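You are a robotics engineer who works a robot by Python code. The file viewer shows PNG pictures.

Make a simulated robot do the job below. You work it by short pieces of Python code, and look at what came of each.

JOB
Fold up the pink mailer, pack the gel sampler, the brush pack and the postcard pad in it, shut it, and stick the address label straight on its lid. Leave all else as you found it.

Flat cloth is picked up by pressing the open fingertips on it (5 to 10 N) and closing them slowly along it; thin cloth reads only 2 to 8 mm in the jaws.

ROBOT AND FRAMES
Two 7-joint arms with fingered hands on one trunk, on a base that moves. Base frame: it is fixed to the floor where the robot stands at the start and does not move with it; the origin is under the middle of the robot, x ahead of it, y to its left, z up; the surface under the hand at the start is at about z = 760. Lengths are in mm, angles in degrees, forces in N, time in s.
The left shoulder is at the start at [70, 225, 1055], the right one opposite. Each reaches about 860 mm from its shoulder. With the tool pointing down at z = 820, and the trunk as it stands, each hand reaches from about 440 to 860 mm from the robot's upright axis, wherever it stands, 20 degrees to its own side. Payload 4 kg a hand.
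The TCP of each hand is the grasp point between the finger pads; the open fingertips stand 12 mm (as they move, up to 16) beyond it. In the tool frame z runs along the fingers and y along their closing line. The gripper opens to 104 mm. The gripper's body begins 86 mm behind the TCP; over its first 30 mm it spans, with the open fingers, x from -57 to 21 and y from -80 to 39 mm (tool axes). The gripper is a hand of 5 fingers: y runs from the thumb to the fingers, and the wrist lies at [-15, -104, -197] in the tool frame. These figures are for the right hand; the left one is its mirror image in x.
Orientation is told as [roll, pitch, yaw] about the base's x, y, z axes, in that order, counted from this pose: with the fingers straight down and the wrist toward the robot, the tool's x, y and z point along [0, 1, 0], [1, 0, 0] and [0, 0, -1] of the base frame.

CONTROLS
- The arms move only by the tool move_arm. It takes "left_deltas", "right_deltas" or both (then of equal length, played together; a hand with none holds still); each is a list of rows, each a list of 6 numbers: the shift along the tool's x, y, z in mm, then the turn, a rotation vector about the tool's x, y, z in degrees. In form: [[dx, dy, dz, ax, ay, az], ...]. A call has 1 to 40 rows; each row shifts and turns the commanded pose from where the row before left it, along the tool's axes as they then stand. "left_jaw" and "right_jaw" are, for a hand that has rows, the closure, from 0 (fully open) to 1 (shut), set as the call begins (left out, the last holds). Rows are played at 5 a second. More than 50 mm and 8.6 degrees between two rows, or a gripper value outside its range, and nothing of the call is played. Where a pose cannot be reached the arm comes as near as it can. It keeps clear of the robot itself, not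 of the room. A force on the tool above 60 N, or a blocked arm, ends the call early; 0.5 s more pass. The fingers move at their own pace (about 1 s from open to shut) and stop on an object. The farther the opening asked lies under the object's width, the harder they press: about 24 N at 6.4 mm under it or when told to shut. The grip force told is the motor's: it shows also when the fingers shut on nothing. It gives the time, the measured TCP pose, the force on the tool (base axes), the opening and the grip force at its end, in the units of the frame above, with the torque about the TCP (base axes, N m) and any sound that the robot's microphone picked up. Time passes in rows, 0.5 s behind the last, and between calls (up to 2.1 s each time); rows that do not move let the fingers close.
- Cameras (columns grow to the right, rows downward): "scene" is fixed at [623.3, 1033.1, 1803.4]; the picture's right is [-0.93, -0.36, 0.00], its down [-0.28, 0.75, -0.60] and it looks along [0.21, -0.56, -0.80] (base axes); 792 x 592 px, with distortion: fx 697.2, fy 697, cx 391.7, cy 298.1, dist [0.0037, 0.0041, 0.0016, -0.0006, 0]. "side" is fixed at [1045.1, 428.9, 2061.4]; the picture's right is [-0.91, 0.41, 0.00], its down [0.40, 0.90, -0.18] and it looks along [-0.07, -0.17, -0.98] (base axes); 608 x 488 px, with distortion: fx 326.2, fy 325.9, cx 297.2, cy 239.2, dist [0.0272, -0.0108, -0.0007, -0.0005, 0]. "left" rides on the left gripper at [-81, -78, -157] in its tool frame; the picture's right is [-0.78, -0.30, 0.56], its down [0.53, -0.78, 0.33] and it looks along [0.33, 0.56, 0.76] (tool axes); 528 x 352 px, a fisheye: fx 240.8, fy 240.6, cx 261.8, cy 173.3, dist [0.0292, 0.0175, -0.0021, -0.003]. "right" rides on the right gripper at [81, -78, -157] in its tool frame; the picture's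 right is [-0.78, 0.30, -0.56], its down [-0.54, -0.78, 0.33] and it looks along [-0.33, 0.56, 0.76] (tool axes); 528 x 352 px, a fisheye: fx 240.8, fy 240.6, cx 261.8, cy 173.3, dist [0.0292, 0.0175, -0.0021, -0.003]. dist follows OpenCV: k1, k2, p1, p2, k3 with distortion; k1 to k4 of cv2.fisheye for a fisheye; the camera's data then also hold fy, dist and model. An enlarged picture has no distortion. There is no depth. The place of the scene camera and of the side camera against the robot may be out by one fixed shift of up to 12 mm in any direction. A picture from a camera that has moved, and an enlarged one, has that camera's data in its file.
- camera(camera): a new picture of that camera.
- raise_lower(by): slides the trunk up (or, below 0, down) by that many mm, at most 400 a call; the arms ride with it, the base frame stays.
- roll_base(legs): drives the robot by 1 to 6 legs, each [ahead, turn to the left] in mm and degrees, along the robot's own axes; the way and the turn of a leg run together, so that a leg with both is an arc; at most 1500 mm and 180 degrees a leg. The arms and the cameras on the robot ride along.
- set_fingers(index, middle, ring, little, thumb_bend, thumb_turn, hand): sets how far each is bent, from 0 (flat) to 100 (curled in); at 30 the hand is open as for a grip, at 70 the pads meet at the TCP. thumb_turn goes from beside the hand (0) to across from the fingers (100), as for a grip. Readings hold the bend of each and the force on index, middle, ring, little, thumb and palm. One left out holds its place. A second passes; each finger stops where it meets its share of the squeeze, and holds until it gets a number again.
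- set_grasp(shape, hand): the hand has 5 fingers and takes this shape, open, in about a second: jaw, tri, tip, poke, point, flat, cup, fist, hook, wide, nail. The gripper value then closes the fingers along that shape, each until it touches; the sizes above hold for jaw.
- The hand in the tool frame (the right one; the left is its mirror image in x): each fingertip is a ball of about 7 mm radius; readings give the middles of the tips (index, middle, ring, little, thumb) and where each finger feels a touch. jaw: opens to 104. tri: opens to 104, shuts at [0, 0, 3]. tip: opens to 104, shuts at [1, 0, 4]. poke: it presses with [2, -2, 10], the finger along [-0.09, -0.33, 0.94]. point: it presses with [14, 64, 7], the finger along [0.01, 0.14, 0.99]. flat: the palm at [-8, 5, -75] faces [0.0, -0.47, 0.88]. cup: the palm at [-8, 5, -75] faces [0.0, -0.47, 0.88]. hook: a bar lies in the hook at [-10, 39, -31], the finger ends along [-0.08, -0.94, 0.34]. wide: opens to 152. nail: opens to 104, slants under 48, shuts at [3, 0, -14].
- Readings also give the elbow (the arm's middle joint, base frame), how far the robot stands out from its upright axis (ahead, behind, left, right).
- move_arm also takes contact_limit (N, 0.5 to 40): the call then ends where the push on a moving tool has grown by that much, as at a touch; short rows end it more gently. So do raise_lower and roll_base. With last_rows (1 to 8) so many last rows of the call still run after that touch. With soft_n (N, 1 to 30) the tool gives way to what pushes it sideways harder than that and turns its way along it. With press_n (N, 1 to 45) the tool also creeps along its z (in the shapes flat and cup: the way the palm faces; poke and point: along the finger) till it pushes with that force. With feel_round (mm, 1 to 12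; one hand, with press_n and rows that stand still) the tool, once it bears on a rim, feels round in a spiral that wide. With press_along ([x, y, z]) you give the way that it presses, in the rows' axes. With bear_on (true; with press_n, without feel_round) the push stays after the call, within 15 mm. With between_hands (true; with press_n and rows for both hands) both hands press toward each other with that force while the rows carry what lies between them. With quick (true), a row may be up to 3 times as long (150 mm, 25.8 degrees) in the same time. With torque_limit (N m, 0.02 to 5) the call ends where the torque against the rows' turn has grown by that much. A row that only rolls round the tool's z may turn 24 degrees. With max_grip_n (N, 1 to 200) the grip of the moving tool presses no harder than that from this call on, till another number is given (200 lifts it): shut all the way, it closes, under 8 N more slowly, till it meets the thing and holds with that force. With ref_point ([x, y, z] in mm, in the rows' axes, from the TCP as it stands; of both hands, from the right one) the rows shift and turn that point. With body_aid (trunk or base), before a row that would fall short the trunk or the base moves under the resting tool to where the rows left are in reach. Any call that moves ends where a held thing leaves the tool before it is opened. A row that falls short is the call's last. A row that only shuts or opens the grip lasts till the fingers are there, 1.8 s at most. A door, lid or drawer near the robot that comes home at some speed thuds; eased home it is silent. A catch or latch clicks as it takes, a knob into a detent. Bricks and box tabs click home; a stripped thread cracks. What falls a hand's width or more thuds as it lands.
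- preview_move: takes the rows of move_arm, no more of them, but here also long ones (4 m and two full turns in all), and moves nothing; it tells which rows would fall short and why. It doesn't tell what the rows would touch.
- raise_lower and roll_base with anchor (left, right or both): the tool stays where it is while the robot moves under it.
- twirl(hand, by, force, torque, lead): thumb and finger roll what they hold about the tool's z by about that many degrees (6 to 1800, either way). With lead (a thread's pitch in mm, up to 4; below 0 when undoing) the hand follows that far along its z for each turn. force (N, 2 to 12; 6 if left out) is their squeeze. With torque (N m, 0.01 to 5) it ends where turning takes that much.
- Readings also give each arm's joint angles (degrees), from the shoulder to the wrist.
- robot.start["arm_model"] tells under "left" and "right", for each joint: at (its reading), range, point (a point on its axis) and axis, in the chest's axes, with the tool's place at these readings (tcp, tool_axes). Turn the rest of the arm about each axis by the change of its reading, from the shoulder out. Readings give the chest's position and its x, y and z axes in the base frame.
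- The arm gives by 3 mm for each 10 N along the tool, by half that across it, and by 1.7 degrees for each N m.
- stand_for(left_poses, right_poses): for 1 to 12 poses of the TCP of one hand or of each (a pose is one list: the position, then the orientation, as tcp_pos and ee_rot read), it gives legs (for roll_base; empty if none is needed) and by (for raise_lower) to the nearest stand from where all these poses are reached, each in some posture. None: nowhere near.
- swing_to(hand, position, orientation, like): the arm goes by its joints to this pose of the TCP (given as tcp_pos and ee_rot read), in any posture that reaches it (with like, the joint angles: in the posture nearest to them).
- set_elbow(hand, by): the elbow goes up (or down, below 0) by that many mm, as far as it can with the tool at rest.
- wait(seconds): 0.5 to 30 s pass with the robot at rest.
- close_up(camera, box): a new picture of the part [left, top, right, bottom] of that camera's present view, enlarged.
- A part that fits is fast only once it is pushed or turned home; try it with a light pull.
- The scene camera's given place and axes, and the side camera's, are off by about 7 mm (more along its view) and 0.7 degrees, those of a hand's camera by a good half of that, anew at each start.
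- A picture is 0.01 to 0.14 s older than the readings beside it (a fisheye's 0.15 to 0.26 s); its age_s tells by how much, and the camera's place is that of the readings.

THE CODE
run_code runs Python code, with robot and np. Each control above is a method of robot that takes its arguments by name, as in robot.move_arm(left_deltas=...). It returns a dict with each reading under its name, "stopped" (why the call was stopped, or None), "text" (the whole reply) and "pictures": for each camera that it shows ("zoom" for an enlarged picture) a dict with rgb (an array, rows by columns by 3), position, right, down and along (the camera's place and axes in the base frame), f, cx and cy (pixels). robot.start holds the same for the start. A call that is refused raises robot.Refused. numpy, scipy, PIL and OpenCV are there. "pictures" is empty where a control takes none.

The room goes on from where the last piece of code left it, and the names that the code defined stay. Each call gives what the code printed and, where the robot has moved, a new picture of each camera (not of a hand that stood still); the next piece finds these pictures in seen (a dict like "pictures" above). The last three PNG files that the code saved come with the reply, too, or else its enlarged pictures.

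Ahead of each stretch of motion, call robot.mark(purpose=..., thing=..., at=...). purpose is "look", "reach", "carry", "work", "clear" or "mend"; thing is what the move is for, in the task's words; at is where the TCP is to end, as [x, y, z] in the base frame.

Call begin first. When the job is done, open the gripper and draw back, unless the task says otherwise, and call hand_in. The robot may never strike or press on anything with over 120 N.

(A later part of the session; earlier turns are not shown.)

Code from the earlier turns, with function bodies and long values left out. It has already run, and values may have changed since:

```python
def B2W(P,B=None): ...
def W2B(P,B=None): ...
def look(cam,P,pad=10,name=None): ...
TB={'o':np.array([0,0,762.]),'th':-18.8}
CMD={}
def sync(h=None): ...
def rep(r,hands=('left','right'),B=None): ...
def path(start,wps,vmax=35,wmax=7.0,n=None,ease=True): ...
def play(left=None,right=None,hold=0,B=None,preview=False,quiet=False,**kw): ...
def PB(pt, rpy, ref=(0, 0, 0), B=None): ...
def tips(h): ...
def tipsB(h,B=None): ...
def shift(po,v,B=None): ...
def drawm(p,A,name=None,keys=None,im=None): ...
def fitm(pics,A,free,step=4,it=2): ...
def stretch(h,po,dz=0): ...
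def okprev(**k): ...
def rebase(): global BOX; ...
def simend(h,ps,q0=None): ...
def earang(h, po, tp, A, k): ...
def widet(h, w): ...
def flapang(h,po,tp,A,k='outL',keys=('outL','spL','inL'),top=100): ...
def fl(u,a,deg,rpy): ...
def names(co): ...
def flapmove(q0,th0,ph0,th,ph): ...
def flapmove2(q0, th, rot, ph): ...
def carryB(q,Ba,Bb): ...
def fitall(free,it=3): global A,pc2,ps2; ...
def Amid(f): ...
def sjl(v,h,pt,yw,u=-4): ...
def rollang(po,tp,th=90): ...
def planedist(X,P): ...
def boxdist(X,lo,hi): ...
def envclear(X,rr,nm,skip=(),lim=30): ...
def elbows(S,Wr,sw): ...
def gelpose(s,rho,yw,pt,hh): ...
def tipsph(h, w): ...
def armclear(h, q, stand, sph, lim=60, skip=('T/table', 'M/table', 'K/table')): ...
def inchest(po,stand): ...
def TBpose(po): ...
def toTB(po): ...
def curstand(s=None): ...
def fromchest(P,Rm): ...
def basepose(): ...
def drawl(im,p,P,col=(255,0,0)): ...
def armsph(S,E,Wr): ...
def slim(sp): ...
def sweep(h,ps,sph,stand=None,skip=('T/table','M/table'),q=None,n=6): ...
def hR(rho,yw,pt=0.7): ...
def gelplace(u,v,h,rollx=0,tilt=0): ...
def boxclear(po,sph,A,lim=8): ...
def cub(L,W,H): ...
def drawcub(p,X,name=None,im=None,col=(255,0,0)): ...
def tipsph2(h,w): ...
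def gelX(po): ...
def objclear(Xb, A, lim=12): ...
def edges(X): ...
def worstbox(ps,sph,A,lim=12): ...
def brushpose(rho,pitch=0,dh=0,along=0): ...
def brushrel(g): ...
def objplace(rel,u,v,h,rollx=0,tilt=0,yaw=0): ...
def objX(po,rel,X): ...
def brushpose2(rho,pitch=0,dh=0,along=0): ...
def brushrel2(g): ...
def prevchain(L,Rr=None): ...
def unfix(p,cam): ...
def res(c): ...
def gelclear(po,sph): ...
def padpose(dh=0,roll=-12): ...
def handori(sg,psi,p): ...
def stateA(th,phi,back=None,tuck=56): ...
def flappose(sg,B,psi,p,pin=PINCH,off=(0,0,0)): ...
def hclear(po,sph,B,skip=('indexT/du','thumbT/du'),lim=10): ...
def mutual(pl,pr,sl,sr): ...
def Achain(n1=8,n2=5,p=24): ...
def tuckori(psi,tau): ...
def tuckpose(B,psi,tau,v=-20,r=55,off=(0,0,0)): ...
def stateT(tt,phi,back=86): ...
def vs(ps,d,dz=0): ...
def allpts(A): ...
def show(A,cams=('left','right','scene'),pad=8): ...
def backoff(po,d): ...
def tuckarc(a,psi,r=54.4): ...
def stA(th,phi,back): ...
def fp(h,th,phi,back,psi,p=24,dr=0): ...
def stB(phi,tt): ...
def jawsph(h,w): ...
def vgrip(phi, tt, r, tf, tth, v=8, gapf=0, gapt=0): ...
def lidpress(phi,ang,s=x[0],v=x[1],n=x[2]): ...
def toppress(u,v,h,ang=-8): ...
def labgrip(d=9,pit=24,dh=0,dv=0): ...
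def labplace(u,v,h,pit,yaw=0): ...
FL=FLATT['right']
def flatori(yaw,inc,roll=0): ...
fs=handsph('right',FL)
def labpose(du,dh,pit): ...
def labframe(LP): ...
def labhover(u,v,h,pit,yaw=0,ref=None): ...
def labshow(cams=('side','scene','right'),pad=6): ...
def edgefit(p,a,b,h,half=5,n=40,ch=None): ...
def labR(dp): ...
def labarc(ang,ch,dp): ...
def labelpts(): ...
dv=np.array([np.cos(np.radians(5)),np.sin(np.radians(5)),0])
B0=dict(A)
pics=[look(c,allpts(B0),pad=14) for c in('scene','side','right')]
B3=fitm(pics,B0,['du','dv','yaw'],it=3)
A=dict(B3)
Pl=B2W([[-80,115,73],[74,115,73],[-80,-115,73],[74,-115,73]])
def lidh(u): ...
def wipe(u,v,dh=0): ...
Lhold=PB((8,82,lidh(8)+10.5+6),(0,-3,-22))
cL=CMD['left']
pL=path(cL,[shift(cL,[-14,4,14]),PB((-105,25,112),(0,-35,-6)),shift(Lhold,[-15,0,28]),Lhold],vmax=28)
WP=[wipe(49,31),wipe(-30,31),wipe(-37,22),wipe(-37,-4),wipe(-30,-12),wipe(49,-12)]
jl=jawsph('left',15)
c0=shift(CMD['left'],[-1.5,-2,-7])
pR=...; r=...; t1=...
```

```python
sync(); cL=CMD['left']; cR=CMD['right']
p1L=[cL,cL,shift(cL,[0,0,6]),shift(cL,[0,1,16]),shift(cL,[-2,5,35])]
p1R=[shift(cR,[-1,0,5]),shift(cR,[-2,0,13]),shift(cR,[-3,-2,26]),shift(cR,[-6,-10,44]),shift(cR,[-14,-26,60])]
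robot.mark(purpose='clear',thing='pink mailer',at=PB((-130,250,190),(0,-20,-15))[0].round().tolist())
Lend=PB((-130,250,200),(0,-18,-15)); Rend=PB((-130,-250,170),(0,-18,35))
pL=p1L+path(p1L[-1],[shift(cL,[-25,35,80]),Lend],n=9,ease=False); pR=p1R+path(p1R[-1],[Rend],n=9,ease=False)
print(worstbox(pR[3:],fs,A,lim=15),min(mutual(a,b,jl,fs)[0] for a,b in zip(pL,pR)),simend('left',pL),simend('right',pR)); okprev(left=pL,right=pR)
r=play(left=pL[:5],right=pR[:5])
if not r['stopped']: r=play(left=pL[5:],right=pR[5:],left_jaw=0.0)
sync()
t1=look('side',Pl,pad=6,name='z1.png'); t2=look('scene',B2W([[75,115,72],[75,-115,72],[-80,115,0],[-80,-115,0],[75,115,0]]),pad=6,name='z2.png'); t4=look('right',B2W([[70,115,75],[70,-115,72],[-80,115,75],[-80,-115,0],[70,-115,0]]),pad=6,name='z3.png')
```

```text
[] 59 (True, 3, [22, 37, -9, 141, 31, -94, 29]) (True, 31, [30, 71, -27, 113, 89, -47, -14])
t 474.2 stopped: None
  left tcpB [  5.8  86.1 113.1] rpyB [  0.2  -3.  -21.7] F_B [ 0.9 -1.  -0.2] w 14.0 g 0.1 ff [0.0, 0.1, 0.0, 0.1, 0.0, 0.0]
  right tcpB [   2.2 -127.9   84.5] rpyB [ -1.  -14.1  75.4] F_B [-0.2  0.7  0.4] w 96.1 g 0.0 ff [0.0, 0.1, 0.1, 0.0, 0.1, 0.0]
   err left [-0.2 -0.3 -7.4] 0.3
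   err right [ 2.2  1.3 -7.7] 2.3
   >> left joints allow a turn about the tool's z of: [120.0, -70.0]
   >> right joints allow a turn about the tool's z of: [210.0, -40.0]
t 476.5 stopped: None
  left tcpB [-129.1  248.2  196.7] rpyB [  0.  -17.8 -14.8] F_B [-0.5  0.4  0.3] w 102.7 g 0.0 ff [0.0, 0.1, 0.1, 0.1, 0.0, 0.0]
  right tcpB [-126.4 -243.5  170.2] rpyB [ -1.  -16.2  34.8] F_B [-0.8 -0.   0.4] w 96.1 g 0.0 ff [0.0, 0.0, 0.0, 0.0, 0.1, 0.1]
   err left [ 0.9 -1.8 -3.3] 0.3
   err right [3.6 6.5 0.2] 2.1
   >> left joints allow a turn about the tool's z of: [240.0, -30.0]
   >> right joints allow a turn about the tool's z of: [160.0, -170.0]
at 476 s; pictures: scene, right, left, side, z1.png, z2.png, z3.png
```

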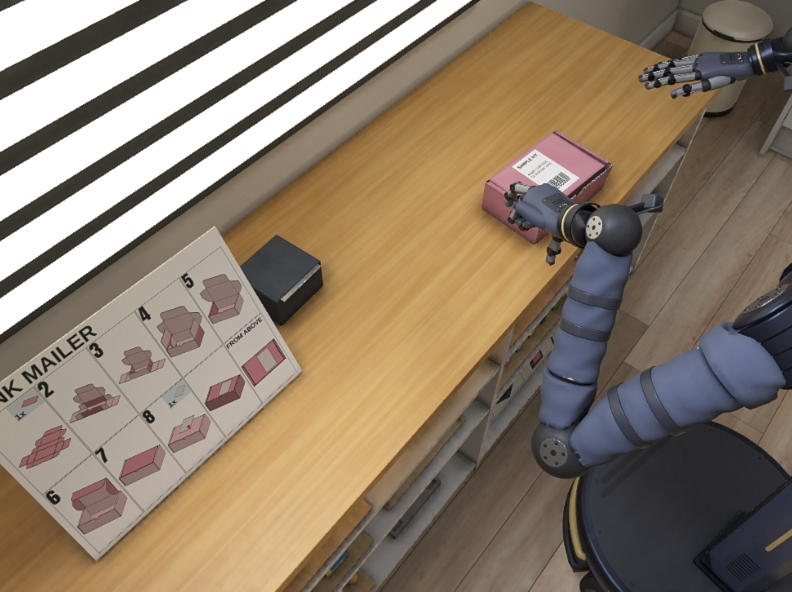

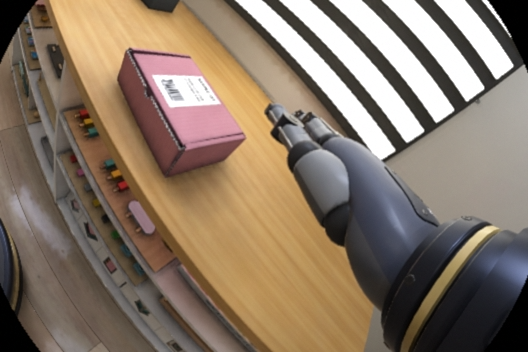

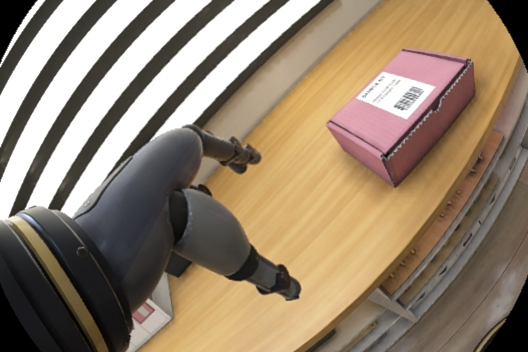

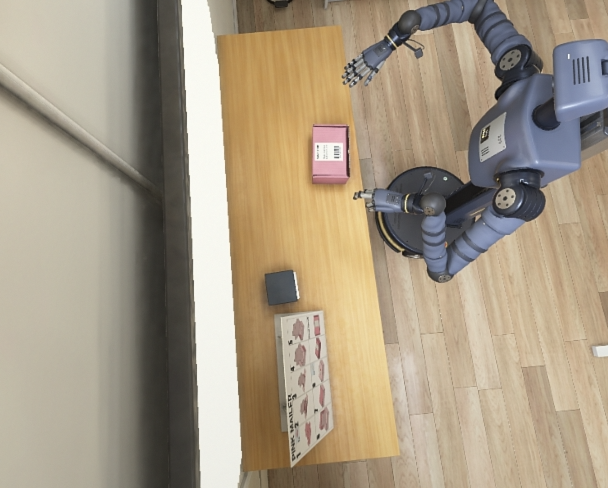

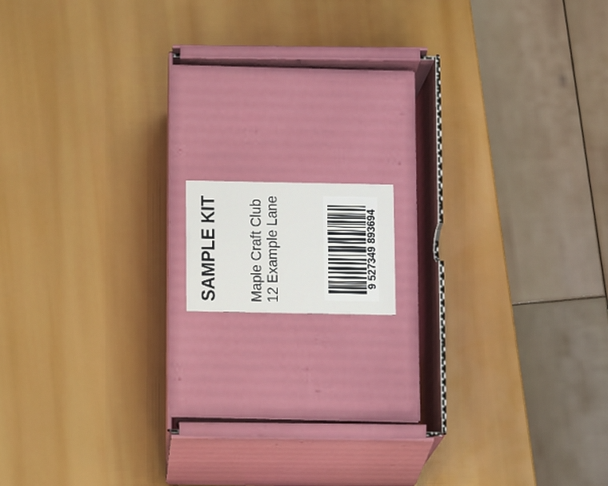

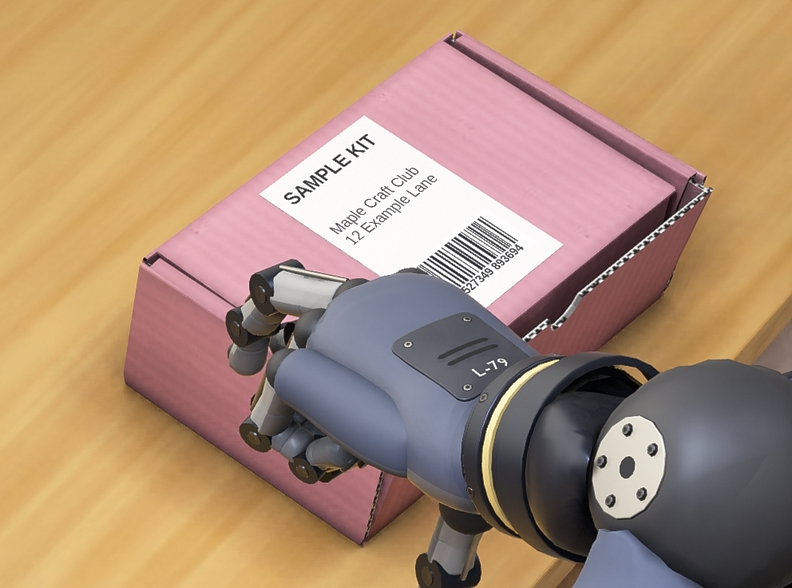

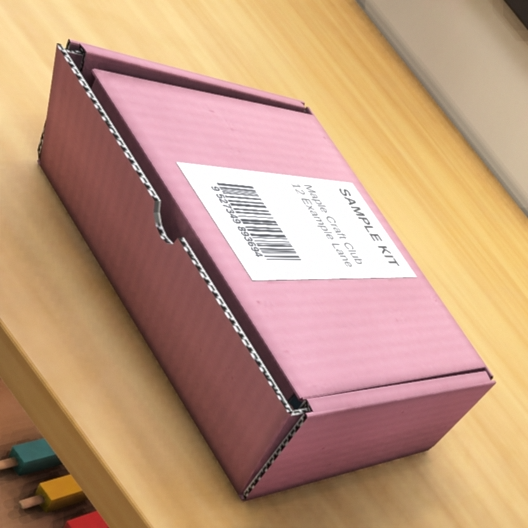

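```python
from PIL import Image
r1 = robot.camera(camera="scene")
r2 = robot.camera(camera="side")
a = r1["pictures"]["scene"]["rgb"]; b = r2["pictures"]["side"]["rgb"]
Image.fromarray(np.asarray(a).astype(np.uint8)).resize((1188,888), Image.LANCZOS).save("final_scene.png")
Image.fromarray(np.asarray(b).astype(np.uint8)).resize((1216,976), Image.LANCZOS).save("final_side.png")
print(r1["text"][:1500])
```

```text
taken
at 476 s; pictures: final_scene.png, final_side.png
```

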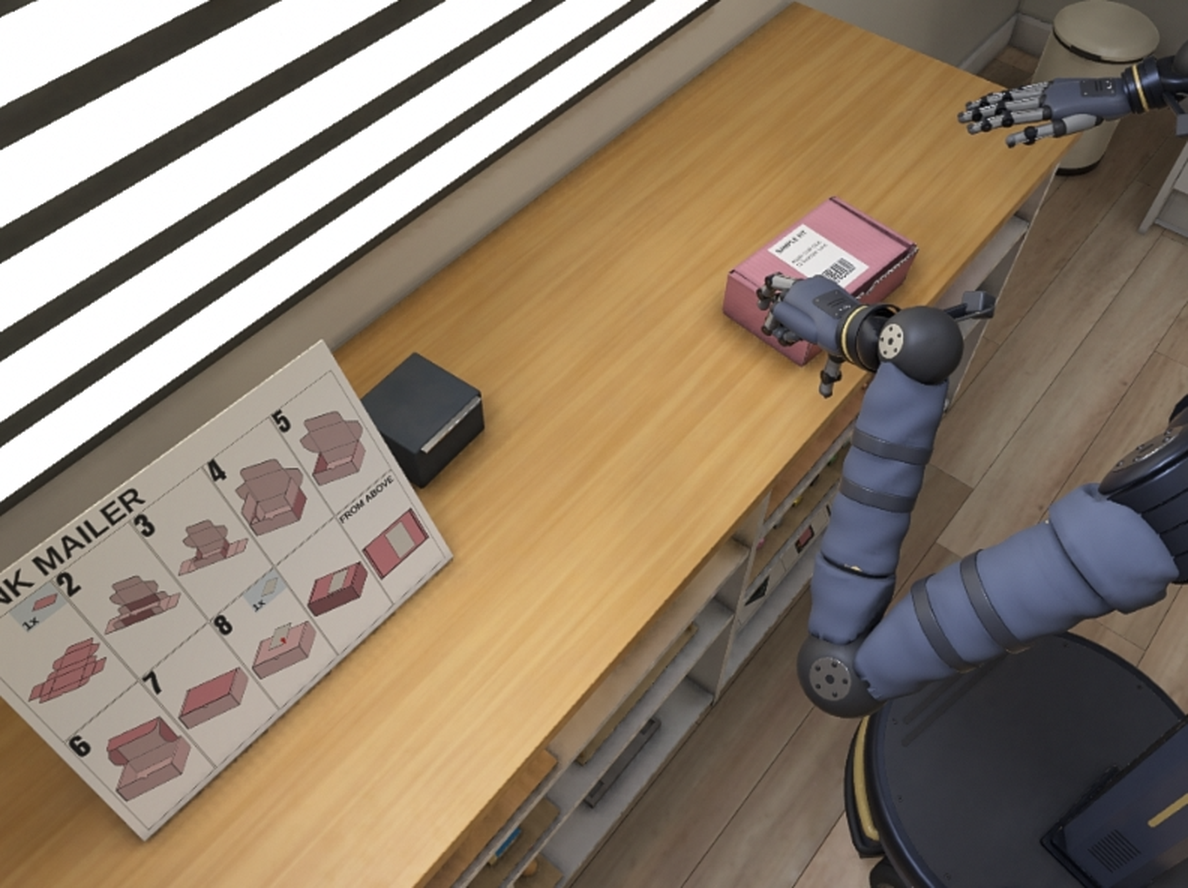

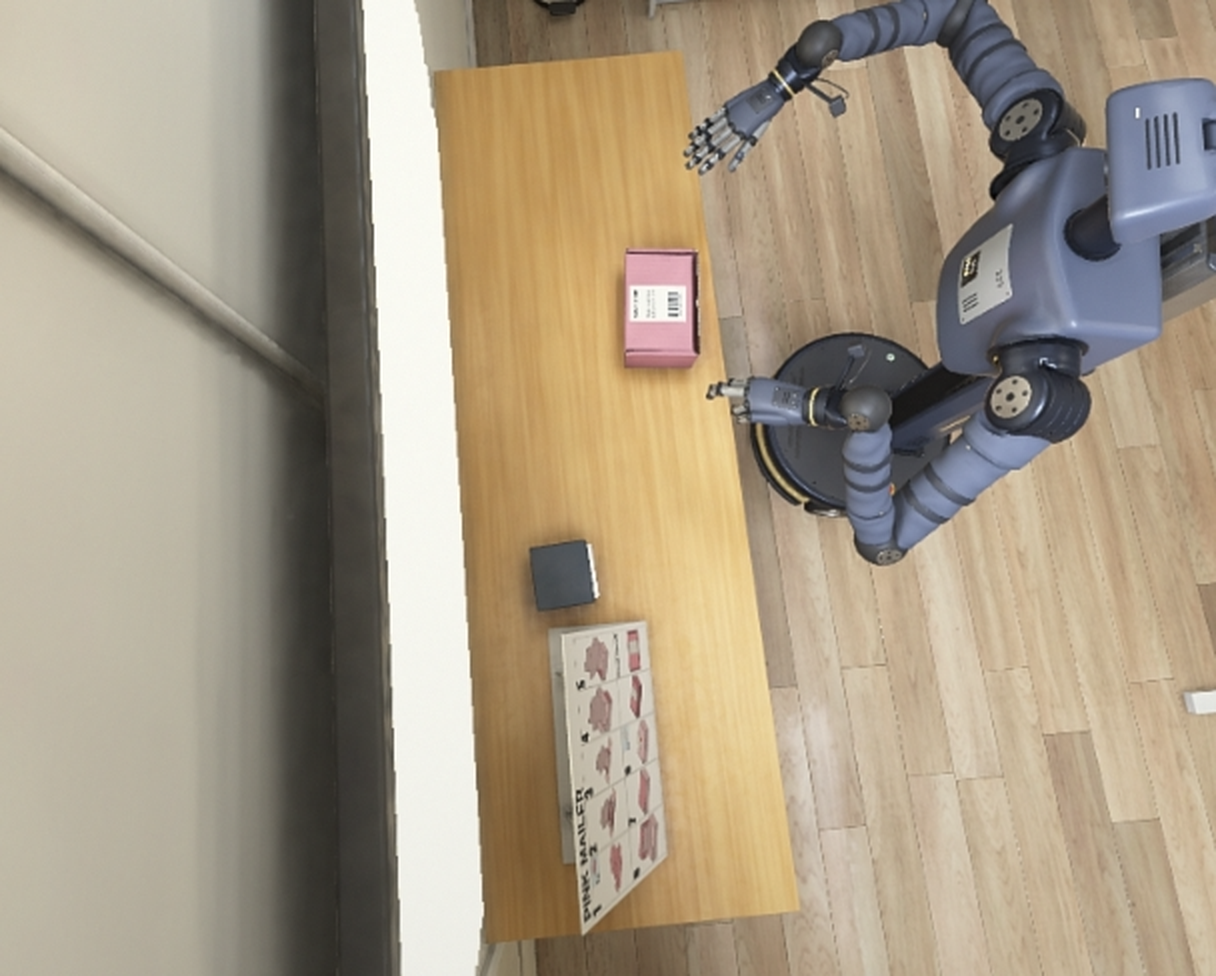

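Request:
hand_in()

```text
Handed in.
```

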